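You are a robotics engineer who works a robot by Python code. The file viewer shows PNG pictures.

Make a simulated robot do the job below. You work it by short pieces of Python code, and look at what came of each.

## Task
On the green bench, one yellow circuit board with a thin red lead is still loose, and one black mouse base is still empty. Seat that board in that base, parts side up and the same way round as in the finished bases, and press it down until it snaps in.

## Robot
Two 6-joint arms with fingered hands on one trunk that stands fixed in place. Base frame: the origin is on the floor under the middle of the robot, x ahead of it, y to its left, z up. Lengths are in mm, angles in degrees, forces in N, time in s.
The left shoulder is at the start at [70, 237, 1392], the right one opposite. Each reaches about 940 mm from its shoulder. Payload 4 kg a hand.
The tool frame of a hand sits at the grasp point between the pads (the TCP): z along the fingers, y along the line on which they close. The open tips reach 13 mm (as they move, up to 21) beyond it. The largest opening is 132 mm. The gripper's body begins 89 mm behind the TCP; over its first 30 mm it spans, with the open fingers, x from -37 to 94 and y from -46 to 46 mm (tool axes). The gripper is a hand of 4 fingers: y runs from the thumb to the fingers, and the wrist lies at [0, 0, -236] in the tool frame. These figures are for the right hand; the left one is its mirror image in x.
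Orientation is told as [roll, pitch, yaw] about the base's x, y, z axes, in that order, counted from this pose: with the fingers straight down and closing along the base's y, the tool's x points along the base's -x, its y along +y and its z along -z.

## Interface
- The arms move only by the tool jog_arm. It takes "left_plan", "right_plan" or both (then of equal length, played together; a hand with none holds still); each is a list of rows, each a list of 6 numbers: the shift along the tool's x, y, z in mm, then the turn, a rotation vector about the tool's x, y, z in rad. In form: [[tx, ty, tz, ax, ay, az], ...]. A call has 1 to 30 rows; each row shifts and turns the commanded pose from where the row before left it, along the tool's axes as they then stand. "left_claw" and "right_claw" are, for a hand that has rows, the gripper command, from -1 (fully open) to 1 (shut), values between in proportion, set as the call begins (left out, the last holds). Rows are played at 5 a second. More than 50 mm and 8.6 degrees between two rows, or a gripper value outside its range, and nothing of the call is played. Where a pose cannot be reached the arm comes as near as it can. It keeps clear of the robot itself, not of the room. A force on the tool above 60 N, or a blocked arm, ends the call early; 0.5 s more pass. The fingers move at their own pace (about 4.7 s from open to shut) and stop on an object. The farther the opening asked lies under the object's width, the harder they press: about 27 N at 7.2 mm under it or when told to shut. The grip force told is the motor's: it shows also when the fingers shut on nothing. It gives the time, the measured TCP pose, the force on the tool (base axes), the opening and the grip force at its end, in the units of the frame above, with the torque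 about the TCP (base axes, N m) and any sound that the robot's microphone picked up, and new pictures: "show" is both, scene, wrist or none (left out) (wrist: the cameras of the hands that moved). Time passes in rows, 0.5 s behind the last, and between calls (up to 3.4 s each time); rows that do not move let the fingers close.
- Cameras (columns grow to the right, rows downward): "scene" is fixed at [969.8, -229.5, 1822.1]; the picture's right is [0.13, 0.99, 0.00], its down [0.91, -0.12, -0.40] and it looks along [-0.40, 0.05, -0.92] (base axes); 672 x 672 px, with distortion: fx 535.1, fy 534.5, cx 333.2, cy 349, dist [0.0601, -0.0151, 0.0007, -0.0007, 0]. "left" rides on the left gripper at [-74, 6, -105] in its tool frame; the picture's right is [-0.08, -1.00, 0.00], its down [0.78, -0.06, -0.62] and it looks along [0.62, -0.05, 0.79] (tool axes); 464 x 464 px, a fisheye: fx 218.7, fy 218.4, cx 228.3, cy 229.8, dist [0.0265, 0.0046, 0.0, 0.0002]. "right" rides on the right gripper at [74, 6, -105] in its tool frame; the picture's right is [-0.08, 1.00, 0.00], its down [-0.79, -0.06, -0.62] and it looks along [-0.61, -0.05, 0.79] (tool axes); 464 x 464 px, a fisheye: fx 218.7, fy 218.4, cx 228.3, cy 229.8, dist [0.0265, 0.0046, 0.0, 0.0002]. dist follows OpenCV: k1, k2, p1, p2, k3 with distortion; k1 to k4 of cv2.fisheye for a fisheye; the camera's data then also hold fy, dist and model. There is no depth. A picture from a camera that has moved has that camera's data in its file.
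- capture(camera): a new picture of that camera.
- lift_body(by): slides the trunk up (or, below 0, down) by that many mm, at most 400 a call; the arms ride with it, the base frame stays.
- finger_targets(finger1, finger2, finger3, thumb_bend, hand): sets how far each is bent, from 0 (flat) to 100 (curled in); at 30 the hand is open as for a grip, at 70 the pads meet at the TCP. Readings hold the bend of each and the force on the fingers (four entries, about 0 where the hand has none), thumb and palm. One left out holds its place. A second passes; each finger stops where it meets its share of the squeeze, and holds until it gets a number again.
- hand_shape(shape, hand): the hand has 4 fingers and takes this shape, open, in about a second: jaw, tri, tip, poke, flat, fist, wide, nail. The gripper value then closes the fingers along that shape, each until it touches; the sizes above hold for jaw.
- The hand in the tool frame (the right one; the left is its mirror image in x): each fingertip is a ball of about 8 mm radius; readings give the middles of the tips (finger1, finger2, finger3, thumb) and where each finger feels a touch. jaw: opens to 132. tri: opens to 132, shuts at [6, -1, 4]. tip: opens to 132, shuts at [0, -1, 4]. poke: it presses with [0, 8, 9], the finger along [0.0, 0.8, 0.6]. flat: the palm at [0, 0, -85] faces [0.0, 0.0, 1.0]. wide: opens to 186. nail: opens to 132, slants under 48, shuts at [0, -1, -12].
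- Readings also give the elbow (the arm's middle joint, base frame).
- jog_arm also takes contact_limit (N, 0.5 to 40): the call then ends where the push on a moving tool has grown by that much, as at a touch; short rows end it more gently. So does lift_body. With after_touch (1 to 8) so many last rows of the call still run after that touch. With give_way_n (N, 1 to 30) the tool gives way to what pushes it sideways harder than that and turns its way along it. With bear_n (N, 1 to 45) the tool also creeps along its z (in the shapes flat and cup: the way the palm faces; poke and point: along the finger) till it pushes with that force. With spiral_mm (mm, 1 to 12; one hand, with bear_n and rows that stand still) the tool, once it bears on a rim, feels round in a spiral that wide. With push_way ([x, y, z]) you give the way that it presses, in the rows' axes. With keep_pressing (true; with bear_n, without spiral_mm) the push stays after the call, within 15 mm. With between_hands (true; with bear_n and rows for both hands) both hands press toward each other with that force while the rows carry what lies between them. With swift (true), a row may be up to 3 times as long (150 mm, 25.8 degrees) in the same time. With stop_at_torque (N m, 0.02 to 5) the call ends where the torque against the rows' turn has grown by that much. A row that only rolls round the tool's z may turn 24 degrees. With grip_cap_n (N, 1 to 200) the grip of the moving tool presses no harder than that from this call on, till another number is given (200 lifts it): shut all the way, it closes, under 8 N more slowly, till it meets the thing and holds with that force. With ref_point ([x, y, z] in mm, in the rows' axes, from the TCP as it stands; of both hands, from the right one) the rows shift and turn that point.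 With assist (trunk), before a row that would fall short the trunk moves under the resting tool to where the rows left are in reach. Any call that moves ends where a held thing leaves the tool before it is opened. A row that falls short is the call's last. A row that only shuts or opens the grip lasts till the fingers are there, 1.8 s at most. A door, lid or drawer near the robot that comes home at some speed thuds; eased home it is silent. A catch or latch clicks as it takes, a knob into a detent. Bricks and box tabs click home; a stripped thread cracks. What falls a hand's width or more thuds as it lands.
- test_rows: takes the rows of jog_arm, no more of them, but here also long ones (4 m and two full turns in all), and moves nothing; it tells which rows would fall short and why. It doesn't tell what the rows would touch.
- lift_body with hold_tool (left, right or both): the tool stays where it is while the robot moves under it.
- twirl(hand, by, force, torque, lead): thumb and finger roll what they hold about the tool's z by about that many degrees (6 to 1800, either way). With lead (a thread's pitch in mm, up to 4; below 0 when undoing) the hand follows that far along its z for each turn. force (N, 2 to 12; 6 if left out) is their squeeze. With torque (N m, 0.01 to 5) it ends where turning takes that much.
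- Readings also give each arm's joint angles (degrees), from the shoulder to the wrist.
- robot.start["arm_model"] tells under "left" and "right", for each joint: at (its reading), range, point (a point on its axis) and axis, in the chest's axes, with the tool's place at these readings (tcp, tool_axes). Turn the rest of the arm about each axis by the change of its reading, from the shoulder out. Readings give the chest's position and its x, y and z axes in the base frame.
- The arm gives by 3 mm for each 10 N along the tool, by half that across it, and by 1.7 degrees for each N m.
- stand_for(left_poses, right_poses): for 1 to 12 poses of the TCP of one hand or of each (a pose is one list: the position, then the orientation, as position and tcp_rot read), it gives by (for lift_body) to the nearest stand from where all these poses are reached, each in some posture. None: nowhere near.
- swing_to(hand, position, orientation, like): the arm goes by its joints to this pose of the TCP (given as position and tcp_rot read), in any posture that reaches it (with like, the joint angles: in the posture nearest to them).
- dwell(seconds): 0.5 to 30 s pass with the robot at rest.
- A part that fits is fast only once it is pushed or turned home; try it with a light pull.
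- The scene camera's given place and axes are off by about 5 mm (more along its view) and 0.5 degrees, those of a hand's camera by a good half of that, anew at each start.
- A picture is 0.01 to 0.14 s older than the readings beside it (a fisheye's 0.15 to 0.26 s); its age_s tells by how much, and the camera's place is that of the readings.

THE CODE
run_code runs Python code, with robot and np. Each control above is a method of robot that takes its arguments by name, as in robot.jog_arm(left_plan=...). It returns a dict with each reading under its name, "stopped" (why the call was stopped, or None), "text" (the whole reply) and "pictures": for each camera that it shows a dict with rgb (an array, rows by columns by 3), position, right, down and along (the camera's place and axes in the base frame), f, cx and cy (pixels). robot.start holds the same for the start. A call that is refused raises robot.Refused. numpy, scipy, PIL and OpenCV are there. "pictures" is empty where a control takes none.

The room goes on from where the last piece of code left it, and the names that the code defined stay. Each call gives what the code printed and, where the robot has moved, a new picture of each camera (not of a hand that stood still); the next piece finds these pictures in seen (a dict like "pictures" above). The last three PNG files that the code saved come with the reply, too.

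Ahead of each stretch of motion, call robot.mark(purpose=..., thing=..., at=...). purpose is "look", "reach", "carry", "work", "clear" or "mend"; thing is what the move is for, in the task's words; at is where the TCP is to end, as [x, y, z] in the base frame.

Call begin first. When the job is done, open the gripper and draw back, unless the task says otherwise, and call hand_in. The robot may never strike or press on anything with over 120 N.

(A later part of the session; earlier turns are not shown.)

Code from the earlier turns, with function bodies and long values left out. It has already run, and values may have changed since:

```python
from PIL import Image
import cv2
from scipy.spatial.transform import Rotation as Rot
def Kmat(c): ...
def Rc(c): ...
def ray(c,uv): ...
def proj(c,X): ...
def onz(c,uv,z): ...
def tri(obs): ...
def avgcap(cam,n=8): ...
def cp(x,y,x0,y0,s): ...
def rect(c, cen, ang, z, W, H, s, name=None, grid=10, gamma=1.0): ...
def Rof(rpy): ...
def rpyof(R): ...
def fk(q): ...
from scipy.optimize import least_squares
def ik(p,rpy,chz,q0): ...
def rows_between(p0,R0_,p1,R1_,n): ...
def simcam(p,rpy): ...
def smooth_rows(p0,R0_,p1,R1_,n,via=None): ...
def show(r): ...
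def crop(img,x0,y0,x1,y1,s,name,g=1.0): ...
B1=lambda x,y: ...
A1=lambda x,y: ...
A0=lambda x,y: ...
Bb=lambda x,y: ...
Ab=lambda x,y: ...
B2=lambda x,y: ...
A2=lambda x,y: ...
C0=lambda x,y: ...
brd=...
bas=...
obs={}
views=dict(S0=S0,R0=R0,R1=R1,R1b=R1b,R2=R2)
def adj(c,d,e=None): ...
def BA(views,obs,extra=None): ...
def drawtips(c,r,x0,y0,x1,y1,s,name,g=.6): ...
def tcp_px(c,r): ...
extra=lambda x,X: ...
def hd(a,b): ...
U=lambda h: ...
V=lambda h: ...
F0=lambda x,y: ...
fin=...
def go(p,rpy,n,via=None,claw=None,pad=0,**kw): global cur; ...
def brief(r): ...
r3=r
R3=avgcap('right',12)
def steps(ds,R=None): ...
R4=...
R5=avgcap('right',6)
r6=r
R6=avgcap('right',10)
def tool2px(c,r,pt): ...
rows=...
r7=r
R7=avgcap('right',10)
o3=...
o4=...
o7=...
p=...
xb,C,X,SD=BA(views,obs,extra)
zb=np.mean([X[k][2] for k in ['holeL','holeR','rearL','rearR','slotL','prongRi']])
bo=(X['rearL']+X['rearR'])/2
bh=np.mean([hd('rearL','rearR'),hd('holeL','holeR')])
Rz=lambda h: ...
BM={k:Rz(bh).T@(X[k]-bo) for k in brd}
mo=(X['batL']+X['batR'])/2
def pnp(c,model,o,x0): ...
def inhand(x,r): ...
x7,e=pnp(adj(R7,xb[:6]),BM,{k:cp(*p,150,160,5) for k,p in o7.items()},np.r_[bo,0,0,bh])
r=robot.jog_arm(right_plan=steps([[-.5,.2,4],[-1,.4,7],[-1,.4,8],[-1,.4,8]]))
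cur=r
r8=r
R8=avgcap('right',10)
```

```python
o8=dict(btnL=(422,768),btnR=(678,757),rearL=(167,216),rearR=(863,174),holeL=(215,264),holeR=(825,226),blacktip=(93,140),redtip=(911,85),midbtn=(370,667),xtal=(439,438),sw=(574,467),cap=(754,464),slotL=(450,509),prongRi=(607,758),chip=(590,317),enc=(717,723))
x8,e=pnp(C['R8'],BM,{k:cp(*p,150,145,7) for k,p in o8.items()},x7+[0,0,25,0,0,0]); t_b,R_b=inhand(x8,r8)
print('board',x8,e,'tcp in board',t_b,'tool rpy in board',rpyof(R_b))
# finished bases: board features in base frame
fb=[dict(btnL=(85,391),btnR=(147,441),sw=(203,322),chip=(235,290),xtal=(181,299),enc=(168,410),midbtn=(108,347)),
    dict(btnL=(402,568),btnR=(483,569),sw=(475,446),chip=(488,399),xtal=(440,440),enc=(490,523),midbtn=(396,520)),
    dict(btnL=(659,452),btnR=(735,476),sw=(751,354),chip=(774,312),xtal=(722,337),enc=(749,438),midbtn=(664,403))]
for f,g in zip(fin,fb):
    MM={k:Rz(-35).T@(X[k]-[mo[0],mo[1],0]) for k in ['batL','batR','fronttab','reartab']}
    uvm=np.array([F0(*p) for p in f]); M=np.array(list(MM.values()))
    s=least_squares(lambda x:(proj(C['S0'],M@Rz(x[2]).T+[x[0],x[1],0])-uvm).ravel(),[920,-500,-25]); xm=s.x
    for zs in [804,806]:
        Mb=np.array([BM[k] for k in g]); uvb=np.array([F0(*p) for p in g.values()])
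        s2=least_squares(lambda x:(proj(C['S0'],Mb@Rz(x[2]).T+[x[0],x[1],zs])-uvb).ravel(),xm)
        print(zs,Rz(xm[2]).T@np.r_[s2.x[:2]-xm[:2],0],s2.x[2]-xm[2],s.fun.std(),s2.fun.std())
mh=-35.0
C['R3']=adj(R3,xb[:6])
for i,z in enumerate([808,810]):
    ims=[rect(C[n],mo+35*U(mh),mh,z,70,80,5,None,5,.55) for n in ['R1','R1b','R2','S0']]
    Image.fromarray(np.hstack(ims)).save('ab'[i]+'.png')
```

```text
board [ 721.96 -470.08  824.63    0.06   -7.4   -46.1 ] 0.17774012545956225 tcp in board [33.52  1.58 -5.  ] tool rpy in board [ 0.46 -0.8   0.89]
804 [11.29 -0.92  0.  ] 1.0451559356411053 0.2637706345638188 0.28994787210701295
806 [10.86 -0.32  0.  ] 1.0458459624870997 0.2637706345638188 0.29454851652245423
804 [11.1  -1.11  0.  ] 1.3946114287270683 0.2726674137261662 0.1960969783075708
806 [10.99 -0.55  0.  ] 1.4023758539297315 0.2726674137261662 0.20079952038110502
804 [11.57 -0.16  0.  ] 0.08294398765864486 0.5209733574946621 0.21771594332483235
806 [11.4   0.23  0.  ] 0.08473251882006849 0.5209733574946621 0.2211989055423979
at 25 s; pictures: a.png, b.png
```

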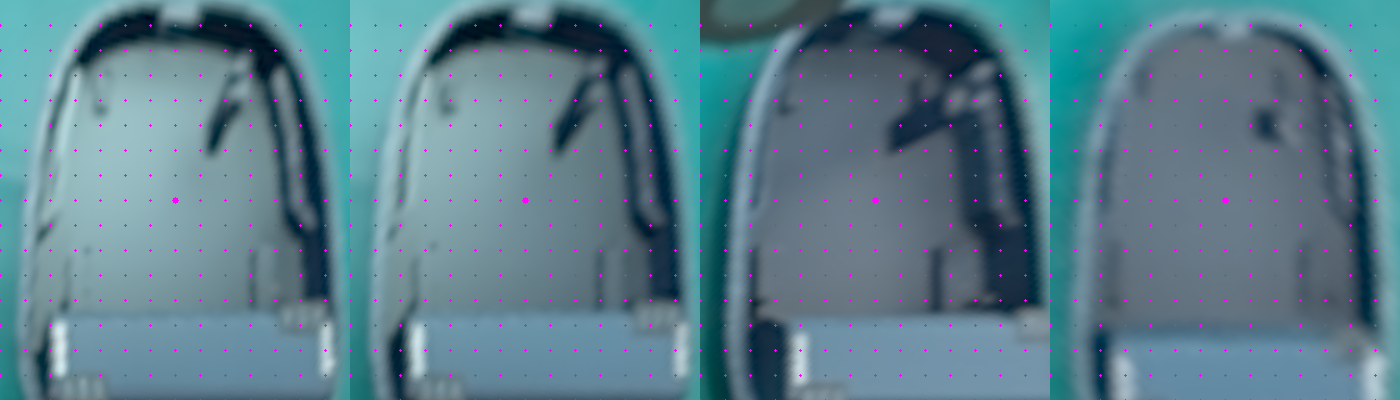

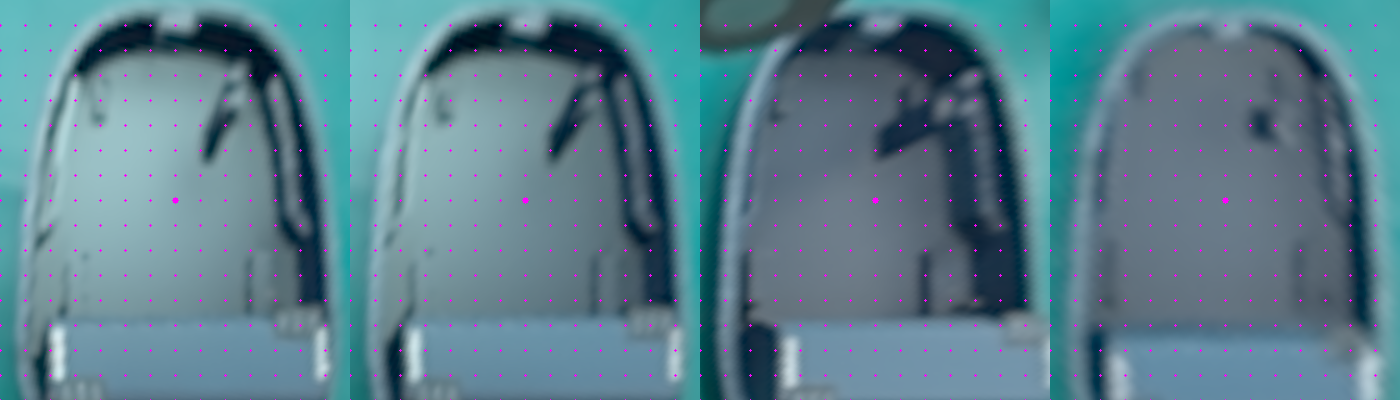

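```python
ims=[rect(C[n],mo+45*U(mh)-50*V(mh),mh,812,140,120,5,None,10,.7) for n in ['S0','R1b']]
Image.fromarray(np.hstack(ims)).save('a.png')
def px2tool(c,r,uv,x):
    Rt=Rof(r['right_tcp_rot']); o=Rt.T@(c['position']-r['right_position']); v=Rt.T@ray(c,uv)[0]; return o+v*(x-o[0])/v[0]
for n,uv,x in [('thumb IP',(142,230),11),('thumb MP',(96,272),12),('f2 DIP',(311,222),8)]: print(n,px2tool(C['R8'],r8,uv,x))
print('wheel',tri([(C['R1'],(158,245)),(C['R1b'],(146,238)),(C['S0'],(91,446)),(C['R2'],(84,251))]))
```

```text
thumb IP [ 11.   -45.67 -18.75]
thumb MP [ 12.   -59.6  -49.05]
f2 DIP [  8.    42.68 -17.2 ]
wheel (array([ 671.47, -654.06,  808.63]), [array([ 0.6, -0.7]), array([0.4, 0.2]), array([-0.4, -0. ]), array([-0.6,  0.1])])
at 25 s; pictures: a.png
```

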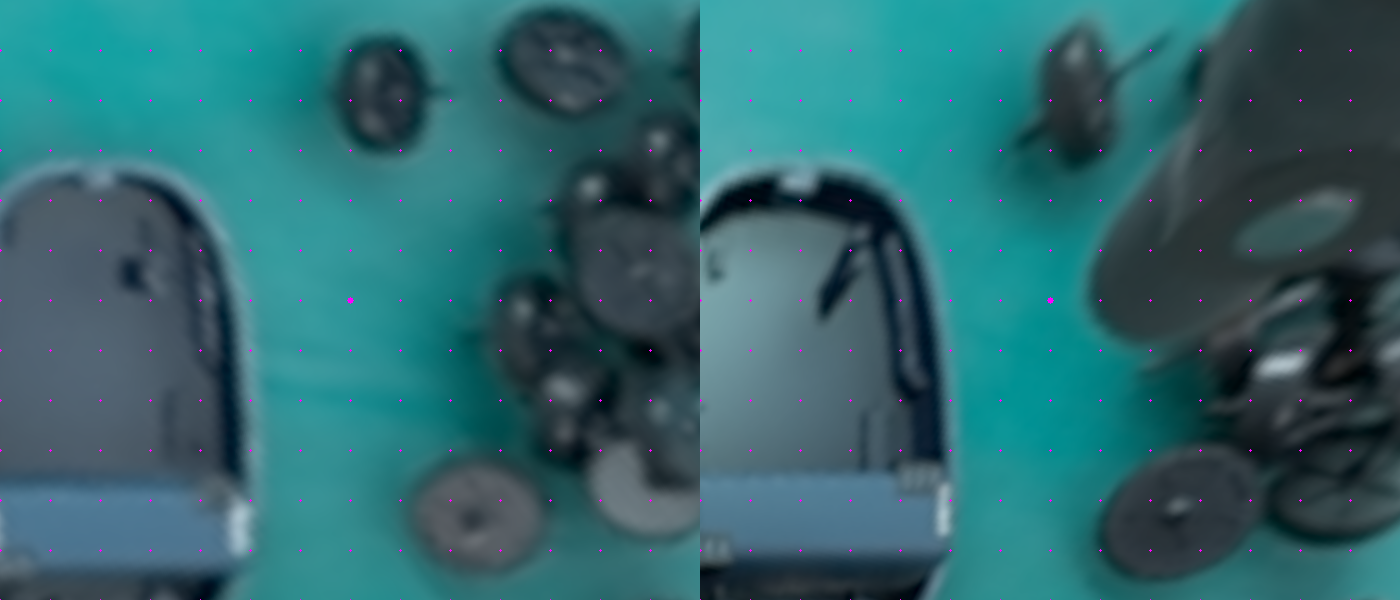

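```python
seat=np.array([mo[0],mo[1],0])+11.2*U(mh)
def tcp_for(org,h,t_b,R_b,tilt=(0,0)):
    Rb=Rot.from_euler('xyz',[tilt[0],tilt[1],h],degrees=True).as_matrix(); return np.array(org)+Rb@t_b, rpyof(Rb@R_b)
p,rp=tcp_for(seat+[0,0,827],mh,t_b,R_b); print(p,rp, ik(p-[0,0,22],rp,1117,cur['right_joint angles'])[:2])
robot.mark(purpose='carry',thing='yellow circuit board',at=[float(p[0]),float(p[1]),804])
r=go(p,rp,10,via=[[735,-505,842],[680,-572,842]]); r9=r
R9=avgcap('right',14); C['R9']=adj(R9,xb[:6])
crop(R9['rgb'],155,115,300,270,7,'a.png',.7);
```

```text
[ 670.74 -581.71  822.  ] [  0.46  -0.8  -34.11] (array([ 66.53,  30.73,   0.  ,  27.89,  12.2 , -96.44, -82.92]), np.float64(8.347143129259271e-13))
time: 27.3
right_position: [670.0, -582.1, 821.1]
right_tcp_rot: [0.7, -0.5, -33.8]
right_wrist_force: [-0.5, 0.9, 0.3]
right_wrist_torque: [0.0, -0.02, 0.01]
right_finger_gap: 28.1
right_gripper_force: 3.0
right_bend: [14.0, 67.0, 10.0, 50.0]
right_finger forces: [0.0, 9.5, 0.0, 0.1, 9.4, 0.1]
right_fingertips: [[22.8, 89.8, -2.0], [-0.2, 20.9, -11.1], [-22.4, 92.6, -4.2], [-0.1, -26.2, -11.9]]
right_touch: [-, [3.3, 16.8, -4.9], -, [-1.3, -20.9, -4.0]]
right_joint angles: [67.4, 31.1, 0.0, 30.2, 12.3, -99.6, -83.0] 
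stopped: None
at 27 s; pictures: scene, right, a.png
```

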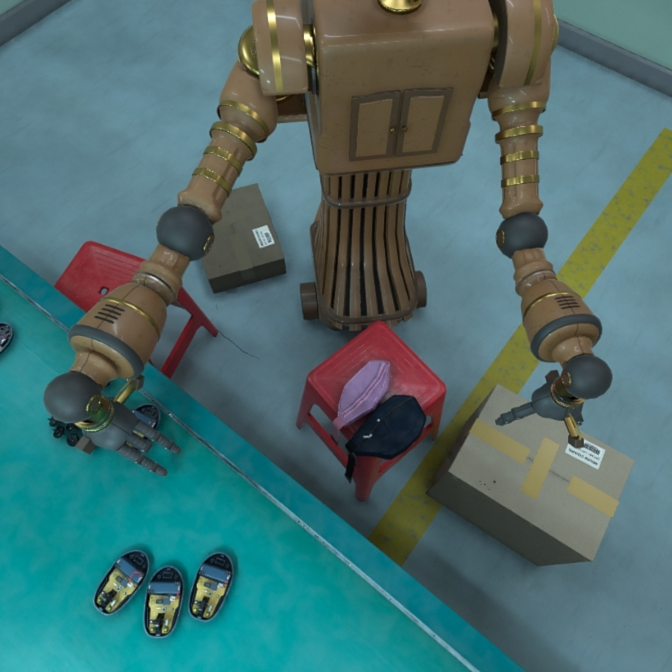

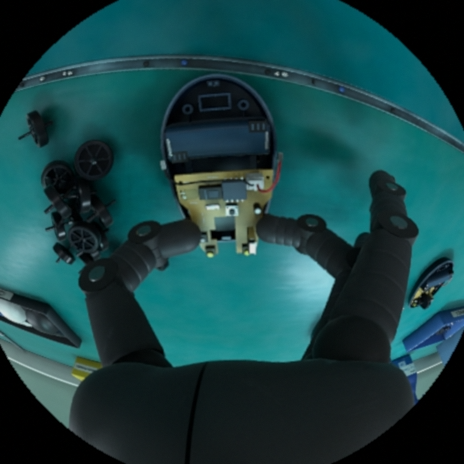

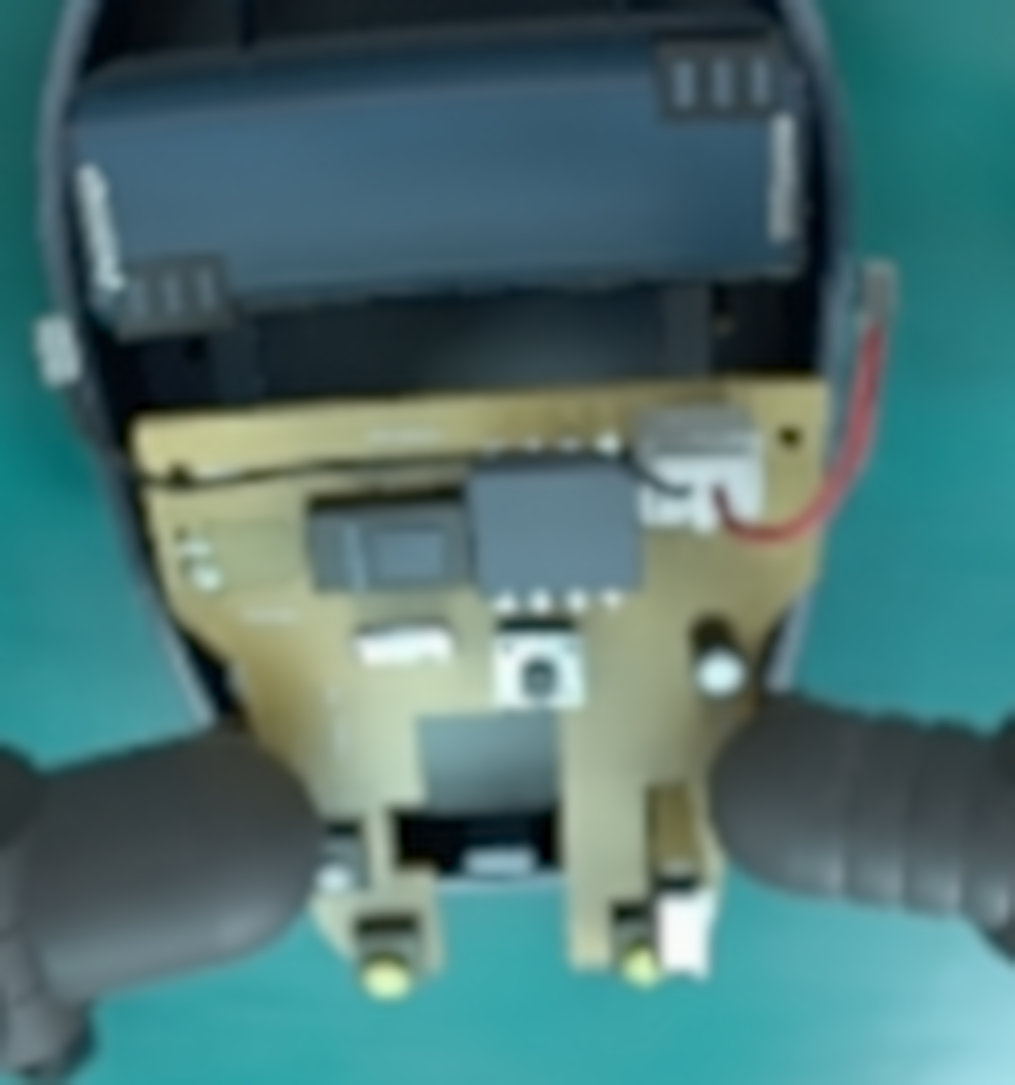

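```python
def marks(c,pts,x0,y0,x1,y1,s,name,g=.6):
    im=crop(c['rgb'],x0,y0,x1,y1,s,None,g).copy()
    for P_ in pts:
        uv=proj(c,P_)[0]; cv2.circle(im,(int((uv[0]-x0+.5)*s),int((uv[1]-y0+.5)*s)),2,(255,0,0),-1)
    Image.fromarray(im).save(name)
marks(C['R9'],[],155,68,285,180,8,'a.png',.55)
marks(C['R8'],[],8,138,123,258,8,'b.png',.55)
for k in bas: print(k,(proj(C['R9'],X[k])[0]-[155,68]+.5)*8,(proj(C['R8'],X[k])[0]-[8,138]+.5)*8)
```

```text
batL [150.19 640.62] [140.19 516.87]
batR [941.4  591.49] [437.4  352.62]
fronttab [ 596.48 1376.45] [741.05 883.94]
reartab [510.23 127.35] [132.62 119.05]
bossL [299.76 333.63] [137.65 281.45]
bossR [751.66 303.46] [305.46 164.95]
post [ 474.98 1287.79] [567.97 853.69]
ribL0 [215.01 979.3 ] [367.89 665.63]
gridR [882.28 474.12] [350.88 295.4 ]
gridL [224.69 729.42] [213.32 549.47]
at 27 s; pictures: a.png, b.png
```

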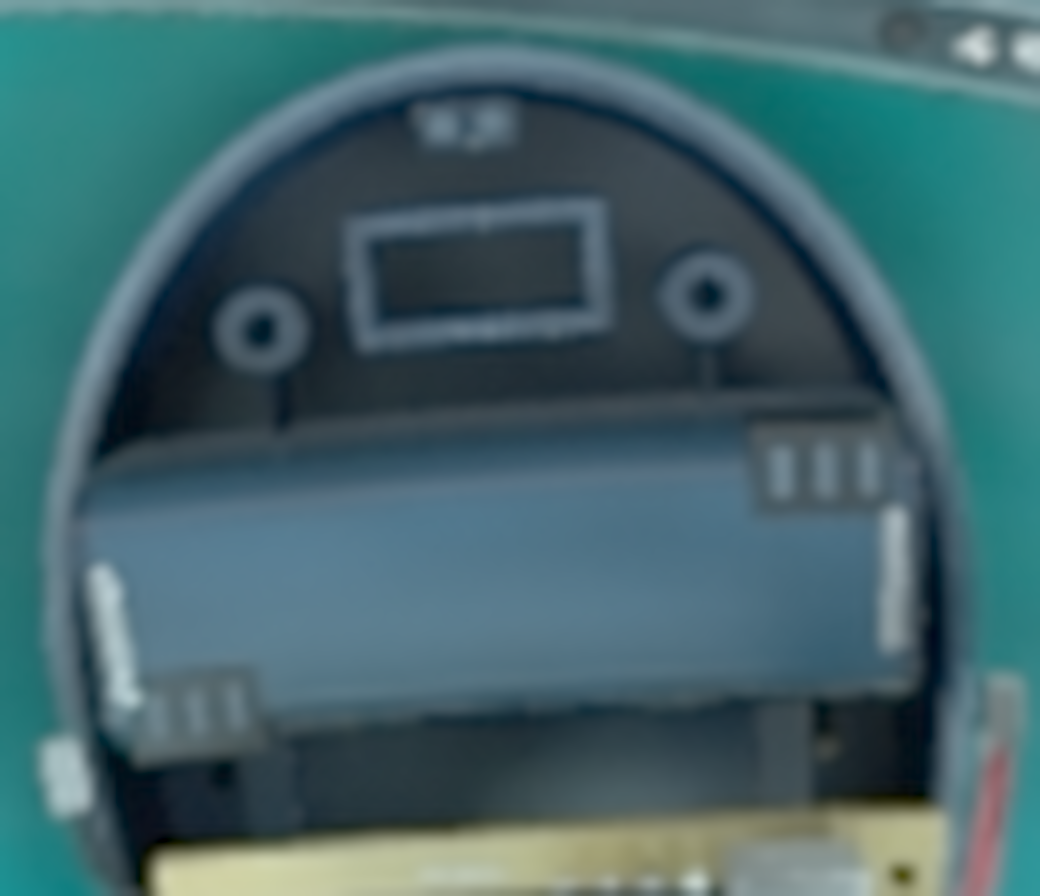

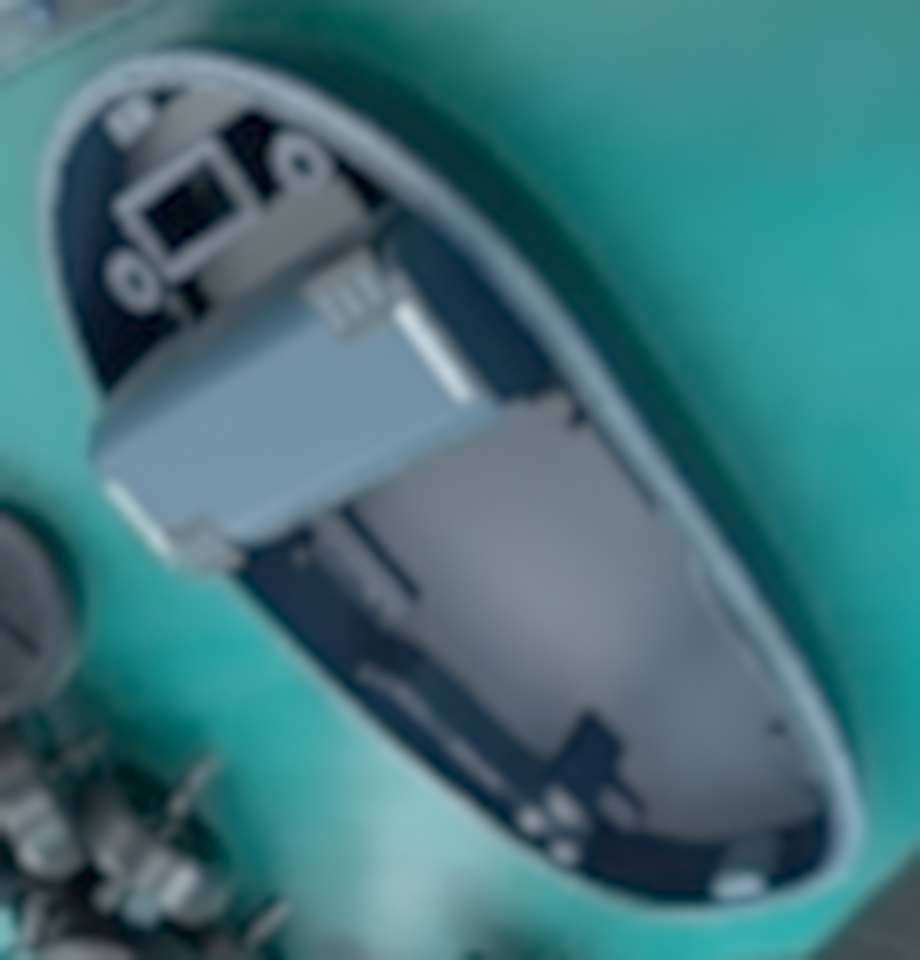

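```python
import inspect
A9=lambda x,y:np.array(cp(x,y,155,68,8)); A8=lambda x,y:np.array(cp(x,y,8,138,8))
b9={k:A9(*p) for k,p in dict(batL=(113,637),batR=(895,580),reartab=(466,124),bossL=(261,329),bossR=(708,295),gridR=(826,470),gridL=(198,714),pinL=(222,788),pinR=(827,742)).items()}
b9['fronttab']=np.array(cp(501,859,155,115,7))
b8={k:A8(*p) for k,p in dict(batL=(139,518),batR=(434,351),fronttab=(738,885),reartab=(130,120),bossL=(133,281),bossR=(303,164),post=(565,852),post2=(532,820),gridR=(343,296),gridL=(208,548),pinL=(299,556)).items()}
obs['pinL']=[('R2',np.array(A2(268,524)))]; obs['post2']=[('R2',np.array(A2(476,765))),('R1',np.array(A1(465,822))),('R1b',np.array(Ab(435,745)))]
for k,v in b8.items(): obs[k].append(('R8',v))
for k,v in b9.items():
    if k in obs: obs[k].append(('R9',v))
views.update(R8=R8,R9=R9)
def BA2(views,obs,extra=None,sp=.6,sr=.2):
    names=list(obs); vn=[v for v in views if v[0]=='R']
    X0=np.array([tri([(views[n],uv) for n,uv in obs[k]])[0] for k in names])
    def cams(x):
        C={n:adj(views[n],x[:6],x[12+6*i:18+6*i]) for i,n in enumerate(vn)}
        for n in views:
            if n[0]=='S': C[n]=adj(views[n],x[6:12])
        return C
    o=12+6*len(vn)
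    per={n:([i for i,k in enumerate(names) for m,uv in obs[k] if m==n],np.array([uv for k in names for m,uv in obs[k] if m==n])) for n in views}
    def f(x):
        C=cams(x);X=x[o:].reshape(-1,3);res=[]
        for n,(ii,uv) in per.items():
            if ii: res.append(((proj(C[n],X[ii])-uv)/(0.6 if n=='R0' else 0.3)).ravel())
        res+= [x[:3]/2,x[3:6]/.25,x[6:9]/5,x[9:12]/.4,(x[12:o].reshape(-1,6)/[sp,sp,sp,sr,sr,sr]).ravel()]
        if extra: res.append(extra(x,dict(zip(names,X))))
        return np.concatenate(res)
    s=least_squares(f,np.r_[np.zeros(o),X0.ravel()],loss='soft_l1',f_scale=2)
    print('rms',np.sqrt(np.mean(s.fun**2)),'he',s.x[:6],'sc',s.x[6:12]); print(dict(zip(vn,s.x[12:o].reshape(-1,6))))
    return s.x,cams(s.x),dict(zip(names,s.x[o:].reshape(-1,3)))
xb,C,X=BA2(views,obs,extra)
zb=np.mean([X[k][2] for k in ['holeL','holeR','rearL','rearR','slotL','prongRi']]); bo=(X['rearL']+X['rearR'])/2; bo[2]=zb
bh=np.mean([hd('rearL','rearR'),hd('holeL','holeR')]); print(bo,bh,hd('btnL','btnR'))
BM={k:Rz(bh).T@(X[k]-bo) for k in brd}; print({k:v.round(1).tolist() for k,v in BM.items()})
mo=(X['batL']+X['batR'])/2; hs=[hd('batL','batR'),hd('bossL','bossR'),hd('reartab','fronttab')+90]; mh=np.mean(hs); mo[2]=zb; print('base',mo,hs)
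MM={k:Rz(mh).T@(X[k]-mo) for k in X if k not in brd}; print({k:v.round(1).tolist() for k,v in MM.items()})
print('pinR',Rz(mh).T@(onz(C['R9'],b9['pinR'],X['pinL'][2])[0]-mo))
o9=dict(btnL=(387,977),btnR=(643,966),rearL=(131,421),rearR=(829,379),holeL=(180,474),holeR=(790,436),blacktip=(58,350),redtip=(877,293),midbtn=(335,877),xtal=(404,647),sw=(539,678),cap=(719,673),slotL=(415,719),prongRi=(572,968),chip=(555,527),enc=(683,933))
uv9={k:np.array(cp(*p,155,115,7)) for k,p in o9.items()}
def rel(xB,xM):
    RB=Rot.from_euler('xyz',xB[3:],degrees=True).as_matrix(); RM=Rot.from_euler('xyz',xM[3:],degrees=True).as_matrix()
    Rr=RM.T@RB; t=RM.T@(xB[:3]-xM[:3])
    print('board in base: origin',t,'rpy',Rot.from_matrix(Rr).as_euler('xyz',degrees=True))
    for k,v in dict(holeL=BM['holeL'],holeR=BM['holeR'],notch=[39.7,-8.6,0],front=[56,0,0]).items(): print('  ',k,t+Rr@v)
    return t,Rr
x9,e=pnp(C['R9'],BM,uv9,np.r_[seat+[0,0,827],0,0,mh]); print(x9,e)
rel(x9,np.r_[mo,0,0,mh]);
rect(C['R4'],bo+28*U(bh),bh,zb,60,66,14,'a.png',2,.9);
```

```text
rms 0.6225105681527292 he [-0.83 -0.59  0.65 -0.01  0.01  0.11] sc [ 0.38  0.61 -2.14 -0.02 -0.08 -0.18]
{'R0': array([-0.02,  0.  ,  0.  ,  0.01,  0.  ,  0.01]), 'R1': array([-1.29, -0.43, -0.69,  0.  ,  0.05, -0.05]), 'R1b': array([ 1.05, -0.3 ,  0.46, -0.02, -0.05,  0.08]), 'R2': array([-0.04,  0.59,  0.14,  0.05,  0.01,  0.02]), 'R3': array([-0.4 , -0.31,  0.21,  0.01,  0.07,  0.01]), 'R4': array([-0.07, -0.4 , -1.18, -0.01,  0.09,  0.04]), 'R8': array([ 0.26,  0.01, -0.18,  0.04,  0.01, -0.05]), 'R9': array([ 0.33,  1.18,  1.11,  0.01, -0.29, -0.09])}
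[ 729.83 -473.96  800.91] -44.81896373847259 -45.26946855516223
{'btnL': [51.1, -11.9, 5.5], 'btnR': [51.2, 10.5, 5.5], 'rearL': [0.0, -24.9, -0.1], 'rearR': [-0.0, 24.9, 0.2], 'holeL': [4.3, -22.1, 0.0], 'holeR': [4.4, 22.1, -0.0], 'blacktip': [-11.3, -24.8, 13.2], 'redtip': [-11.5, 24.6, 13.9], 'midbtn': [40.1, -15.1, 4.2], 'xtal': [19.7, -7.0, 1.3], 'sw': [21.5, 3.1, 4.1], 'cap': [20.7, 16.3, 5.7], 'slotL': [27.7, -7.0, -0.2], 'prongRi': [56.4, 4.1, 0.2], 'chip': [9.1, 4.8, 3.6], 'enc': [39.9, 13.1, 13.5]}
base [ 632.74 -558.42  800.91] [np.float64(-35.01924042013437), np.float64(-35.165800136602584), np.float64(-34.953763734976576)]
{'batL': [0.0, -25.0, 15.7], 'batR': [-0.0, 25.0, 15.7], 'fronttab': [69.5, 0.1, 8.6], 'reartab': [-29.6, -0.1, 6.9], 'bossL': [-17.5, -14.4, 6.2], 'bossR': [-17.4, 14.5, 6.2], 'post': [53.5, -9.1, 15.5], 'ribL0': [30.1, -27.3, 5.4], 'gridR': [-7.6, 20.8, 15.9], 'gridL': [6.6, -20.7, 14.6], 'pinL': [15.0, -21.7, 6.3], 'post2': [48.1, -8.9, 15.8]}
pinR [14.7  22.    6.26]
[ 643.93 -563.69  826.1     0.3     0.07  -34.82] 0.1542391762260307
board in base: origin [12.19  2.11 25.2 ] rpy [0.3  0.07 0.23]
   holeL [ 16.62 -20.02  25.08]
   holeR [16.46 24.23 25.28]
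   notch [51.92 -6.33 25.1 ]
   front [68.19  2.33 25.13]
at 27 s; pictures: a.png
```

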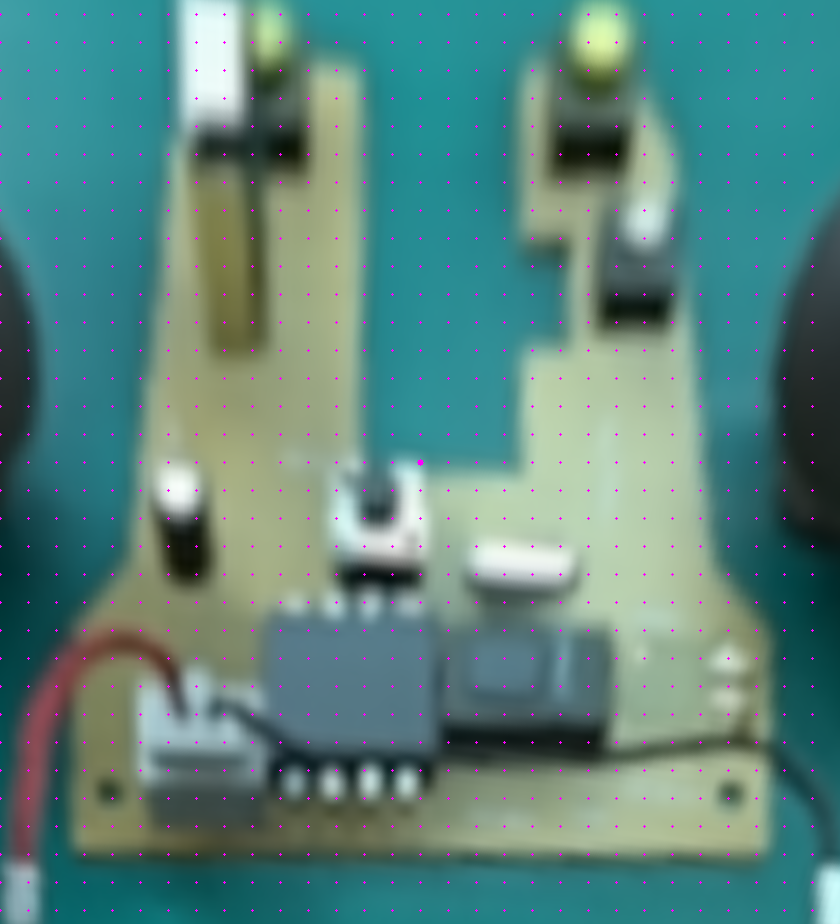

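```python
def Rx(x): return Rot.from_euler('xyz',x[3:],degrees=True).as_matrix()
def patch(c,x,pt,half,s=8):
    g=(np.arange(int(2*half*s)+1))/s-half; A,B=np.meshgrid(g,g)
    Pm=np.array(pt)+np.stack([A,B,0*A],-1).reshape(-1,3)
    uv=proj(c,Pm@Rx(x).T+x[:3]).reshape(A.shape+(2,)).astype(np.float32)
    return cv2.remap(np.sqrt(np.clip(c['rgb'],0,255)).astype(np.float32),uv[...,0],uv[...,1],cv2.INTER_CUBIC)
def track(cref,xref,c,x0,model,keys,half=3.5,search=4,flat=False,minc=.75,verbose=False):
    x=np.array(x0,float)
    for it in range(3):
        o={};sr=search if it==0 else 1.5
        for k in keys:
            T=patch(cref,xref,model[k],half); I=patch(c,x,model[k],half+sr)
            m=cv2.matchTemplate(I,T,cv2.TM_CCOEFF_NORMED); j,i=np.unravel_index(m.argmax(),m.shape)
            if m.max()>minc: o[k]=proj(c,Rx(x)@(model[k]+[i/8-sr,j/8-sr,0])+x[:3])[0]
        M=np.array([model[k] for k in o]); uv=np.array(list(o.values()))
        f=lambda y:np.r_[(proj(c,M@Rx(y).T+y[:3])-uv).ravel(),(y[3:5]-np.array(x0)[3:5])*(1.5 if flat else 0)]
        s=least_squares(f,x,loss='soft_l1',f_scale=.3); x=s.x
    print('tracked',len(o),'of',len(keys),'rms',round(float(np.sqrt(np.mean(s.fun**2))),2),x)
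    if verbose: print(dict(zip(o,s.fun[:-2].reshape(-1,2).round(1).tolist())))
    return x
xM9=np.r_[mo,0,0,mh]; e9=xb[12+6*7:18+6*7]
KM=['batL','batR','reartab','bossL','bossR','gridR','frame']; MM['frame']=np.array([-19,0,6.5])
KB=['btnL','btnR','holeR','midbtn','xtal','sw','cap','chip','enc','conn','sens']; BM['conn']=np.array([7,15,4.5]); BM['sens']=np.array([10,-8,2.])
def look(dp):
    global xM,xB,Cn,prev
    Cn=adj(avgcap('right',12),xb[:6],e9)
    xM=track(C['R9'],xM9,Cn,xM,MM,KM,half=5,flat=True)
    xB=track(C['R9'],x9,Cn,xB+np.r_[dp,0,0,0],BM,KB,half=3.2)
    return rel(xB,xM)
xM=xM9.copy(); xB=x9.copy()
p0=np.array(cur['right_position']); rp=np.array(cur['right_tcp_rot'])+[-.3,0,-.2]
r=go(p0-1.5*U(mh)-2.2*V(mh)+[0,0,-6],rp,3); r10=r
look(np.array(cur['right_position'])-p0); C['R10']=Cn
crop(Cn['rgb'],155,115,300,270,7,'a.png',.7);
```

```text
time: 28.2
right_position: [668.7, -581.9, 815.8]
right_tcp_rot: [0.2, -0.9, -33.9]
right_wrist_force: [0.0, 0.0, -0.8]
right_wrist_torque: [0.0, 0.0, 0.02]
right_finger_gap: 28.1
right_gripper_force: 3.0
right_bend: [14.0, 67.0, 10.0, 50.0]
right_finger forces: [0.0, 9.5, 0.0, 0.1, 9.4, 0.0]
right_fingertips: [[22.8, 89.8, -2.0], [-0.2, 20.9, -11.1], [-22.4, 92.6, -4.2], [-0.1, -26.2, -11.9]]
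right_touch: [-, [2.6, 17.2, -4.2], -, [-0.5, -21.3, -4.2]]
right_joint angles: [65.5, 31.2, 0.0, 32.3, 12.7, -99.9, -82.6] 
stopped: None
tracked 7 of 7 rms 0.74 [ 632.54 -555.46  800.11   -0.02   -0.05  -35.22]
tracked 11 of 11 rms 0.08 [ 640.92 -562.11  820.3    -0.31   -0.48  -34.93]
board in base: origin [10.7  -0.61 20.19] rpy [-0.29 -0.44  0.3 ]
   holeL [ 15.16 -22.73  20.34]
   holeR [14.95 21.52 20.08]
   notch [50.44 -9.   20.54]
   front [66.69 -0.32 20.62]
at 28 s; pictures: scene, right, a.png
```

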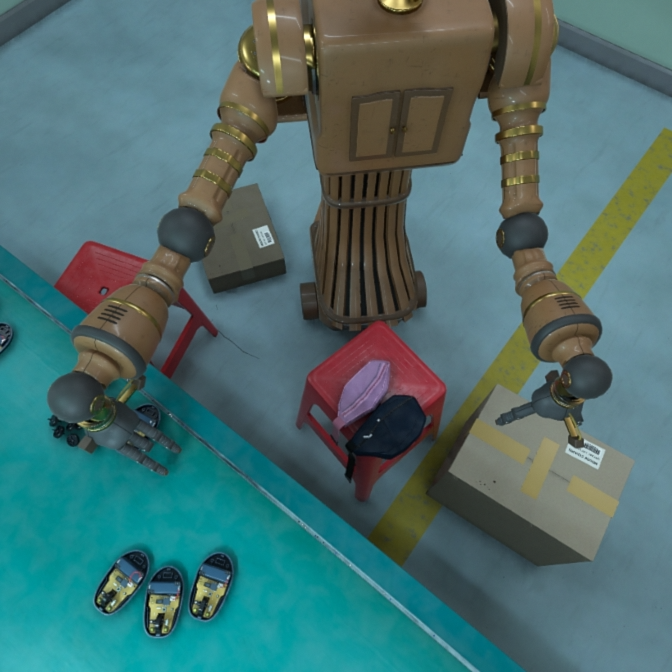

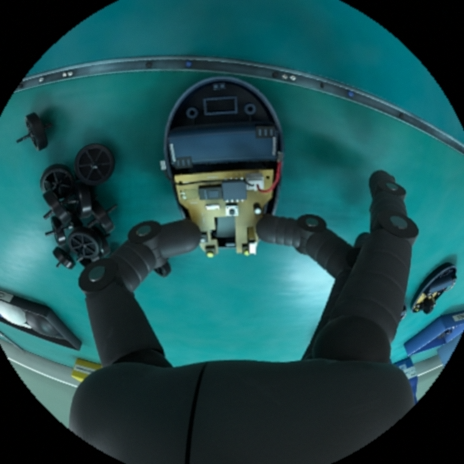

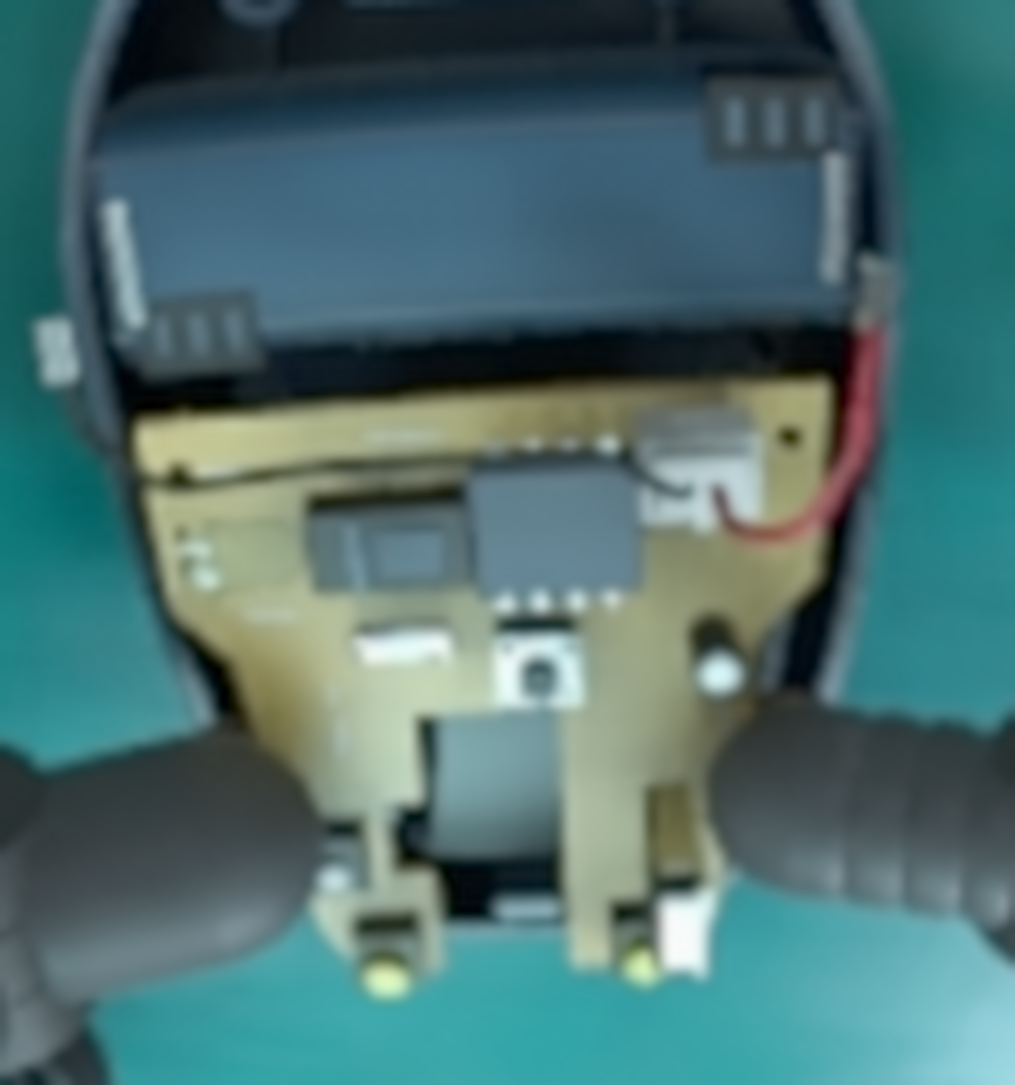

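```python
KM=['batL','batR','reartab','bossL','bossR','gridR','gridL','fronttab','frameL','frameR']; MM['frameL']=np.array([-19.5,-7,6.5]); MM['frameR']=np.array([-19.5,7,6.5])
xM=track(C['R9'],xM9,Cn,xM,MM,KM,half=3.2,search=2,flat=True,verbose=True); rel(xB,xM)
def overlay(c,name,box=(155,115,300,270),s=7,g=.55):
    pts=[Rx(xM)@MM[k]+xM[:3] for k in MM]; marks(c,pts,*box,s,name,g)
overlay(Cn,'a.png',(190,200,270,265),14)
```

```text
tracked 10 of 10 rms 0.62 [ 632.53 -555.5   800.57   -0.03   -0.26  -35.44]
{'batL': [0.3, 1.5], 'batR': [0.1, 2.4], 'reartab': [0.0, -0.0], 'bossL': [-0.0, -0.3], 'bossR': [-0.0, 0.0], 'gridR': [-0.1, -0.0], 'gridL': [-0.0, -0.1], 'fronttab': [0.0, -0.2], 'frameL': [-0.3, -0.3], 'frameR': [-0.0, -0.0]}
board in base: origin [10.76 -0.53 19.69] rpy [-0.28 -0.23  0.51]
   holeL [ 15.31 -22.63  19.82]
   holeR [14.93 21.61 19.57]
   notch [50.54 -8.77 19.89]
   front [66.76 -0.03 19.91]
at 28 s; pictures: a.png
```

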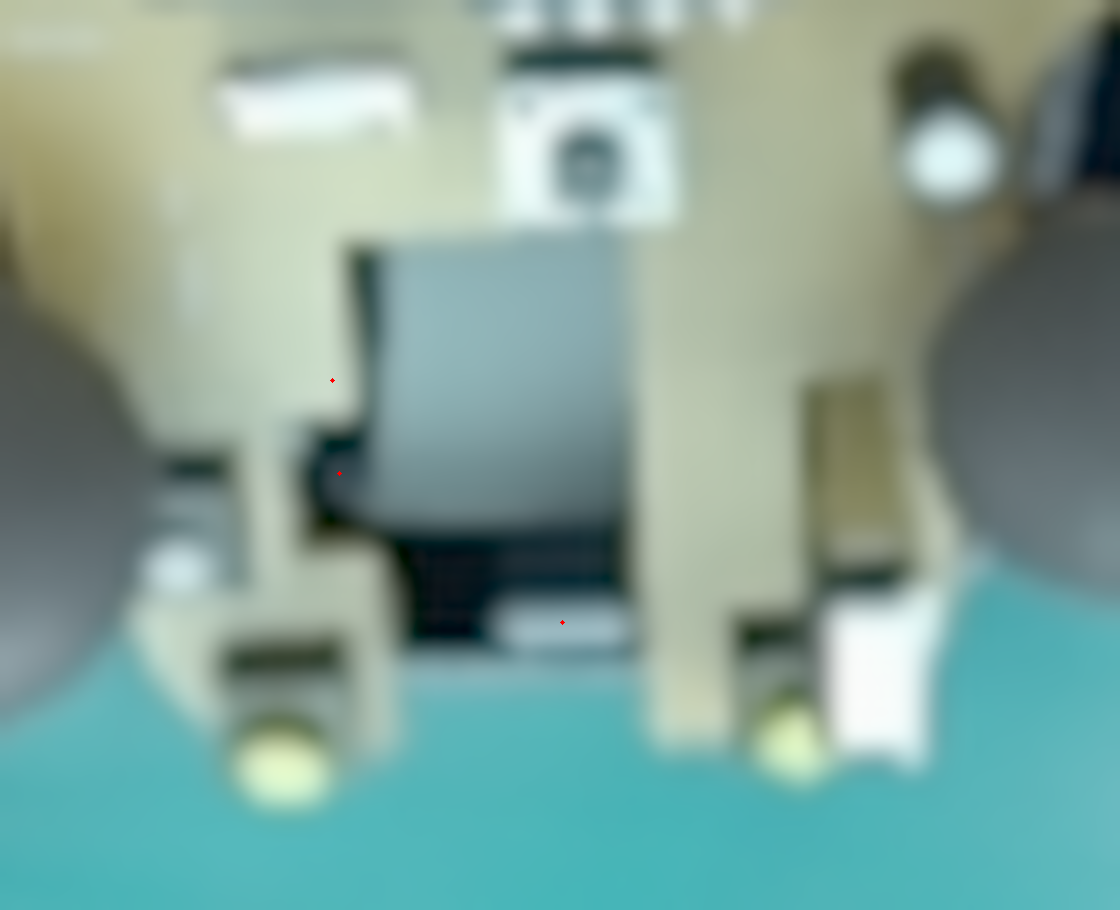

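```python
MM['batLe']=np.array([-4,-25,15.7]); MM['batRe']=np.array([-4,25,15.7])
KM=['batLe','batRe','reartab','bossL','bossR','gridR','fronttab','frameL','frameR']
def look(dp,search=3):
    global xM,xB,Cn
    Cn=adj(avgcap('right',12),xb[:6],e9)
    xM=track(C['R9'],xM9,Cn,xM,MM,KM,half=3.2,search=search,flat=True)
    xB=track(C['R9'],x9,Cn,xB+np.r_[dp,0,0,0],BM,KB,half=3.2,search=search)
    return rel(xB,xM)
p0=np.array(cur['right_position'])
r=robot.jog_arm(right_plan=steps([[0,0,-1]]*7),contact_limit=1.5); cur=r; brief(r); r11=r
look(np.array(cur['right_position'])-p0); C['R11']=Cn
overlay(Cn,'a.png')
```

```text
time: 30.0
right_position: [668.7, -582.2, 809.3]
right_tcp_rot: [0.2, -0.9, -33.9]
right_wrist_force: [-0.4, 0.2, 0.7]
right_wrist_torque: [-0.01, 0.05, 0.0]
right_finger_gap: 28.1
right_gripper_force: 3.3
right_bend: [14.0, 67.0, 10.0, 50.0]
right_finger forces: [0.1, 9.3, 0.0, 0.0, 9.4, 0.0]
right_fingertips: [[22.8, 89.8, -2.0], [-0.2, 20.9, -11.1], [-22.4, 92.6, -4.2], [-0.1, -26.2, -11.9]]
right_touch: [-, [3.2, 17.7, -3.9], -, [-1.3, -20.3, -4.6]]
right_joint angles: [65.2, 31.2, 0.0, 32.0, 12.9, -99.2, -82.6] 
stopped: None
tracked 9 of 9 rms 0.13 [ 633.08 -557.66  802.06   -0.02   -0.28  -35.42]
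tracked 11 of 11 rms 0.07 [ 640.8  -564.13  814.45   -0.08   -0.48  -34.91]
board in base: origin [10.11 -0.8  12.35] rpy [-0.06 -0.2   0.5 ]
   holeL [ 14.65 -22.91  12.4 ]
   holeR [14.28 21.33 12.31]
   notch [49.88 -9.06 12.49]
   front [66.11 -0.31 12.54]
at 30 s; pictures: scene, right, a.png
```

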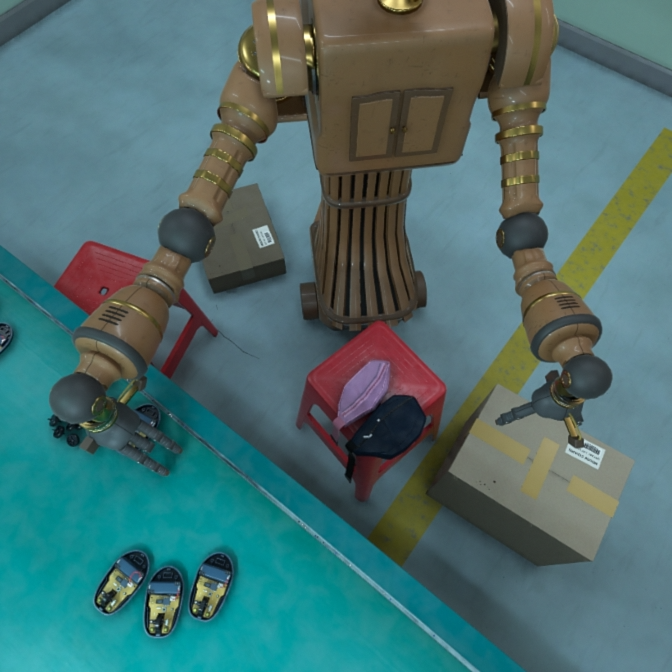

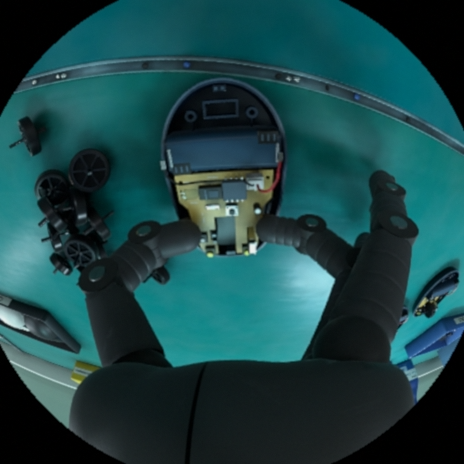

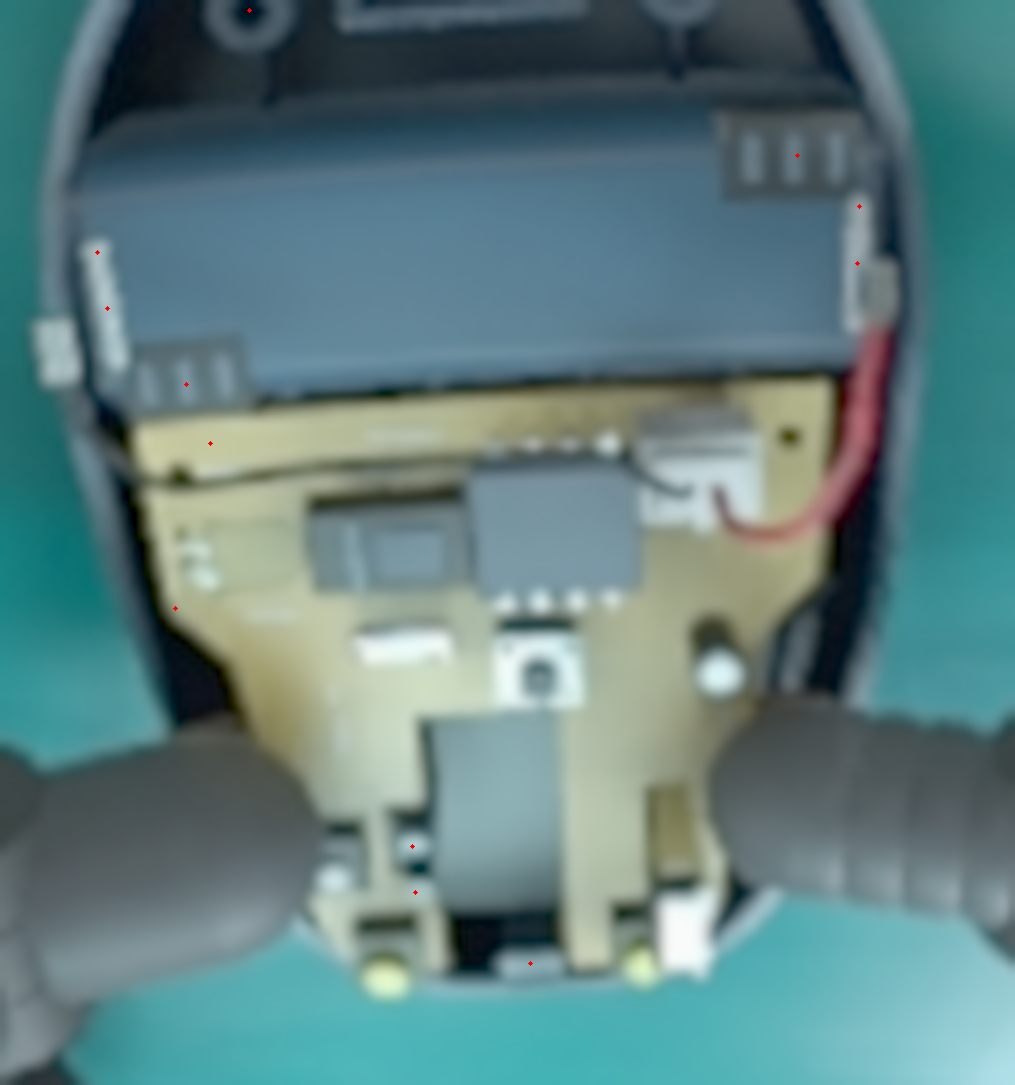

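```python
p0=np.array(cur['right_position'])
rows=steps([0.5*U(mh)+0.5*V(mh)+[0,0,-.4]]+[[0,0,-.7]]*13); rows[0][5]=float(np.radians(0.4))
r=robot.jog_arm(right_plan=rows,contact_limit=1.5); cur=r; brief(r); r12=r
look(np.array(cur['right_position'])-p0); C['R12']=Cn
overlay(Cn,'a.png')
```

```text
time: 31.4
right_position: [670.2, -582.0, 808.4]
right_tcp_rot: [0.3, -1.0, -34.4]
right_wrist_force: [-0.5, 0.5, 1.4]
right_wrist_torque: [0.03, -0.02, 0.03]
right_finger_gap: 28.1
right_gripper_force: 3.0
right_bend: [14.0, 67.0, 10.0, 50.0]
right_finger forces: [0.0, 10.5, 0.0, 0.1, 10.3, 0.0]
right_fingertips: [[22.8, 89.8, -2.0], [-0.2, 20.9, -11.1], [-22.4, 92.6, -4.2], [-0.1, -26.2, -11.9]]
right_touch: [-, [1.9, 18.1, -3.8], -, [-1.6, -21.2, -4.5]]
right_joint angles: [65.8, 30.9, 0.0, 30.7, 12.5, -98.4, -82.2]
stopped in row 5 (right hand): the force on the tool changed by as much as was asked; the commanded pose now lies on the row's line, as far along as the tool got 
stopped: stopped in row 5 (right hand): the force on the tool changed by as much as was asked; the commanded pose now lies on the row's line, as far along as the tool got
tracked 9 of 9 rms 0.21 [ 633.74 -557.57  802.48   -0.03   -0.28  -35.01]
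tracked 11 of 11 rms 0.22 [ 643.35 -563.21  812.18   -0.37   -0.67  -35.38]
board in base: origin [11.14  0.89  9.64] rpy [-0.35 -0.39 -0.37]
   holeL [ 15.35 -21.28   9.81]
   holeR [15.65 22.96  9.5 ]
   notch [50.79 -7.97  9.96]
   front [67.14  0.53 10.02]
at 31 s; pictures: scene, a.png
```

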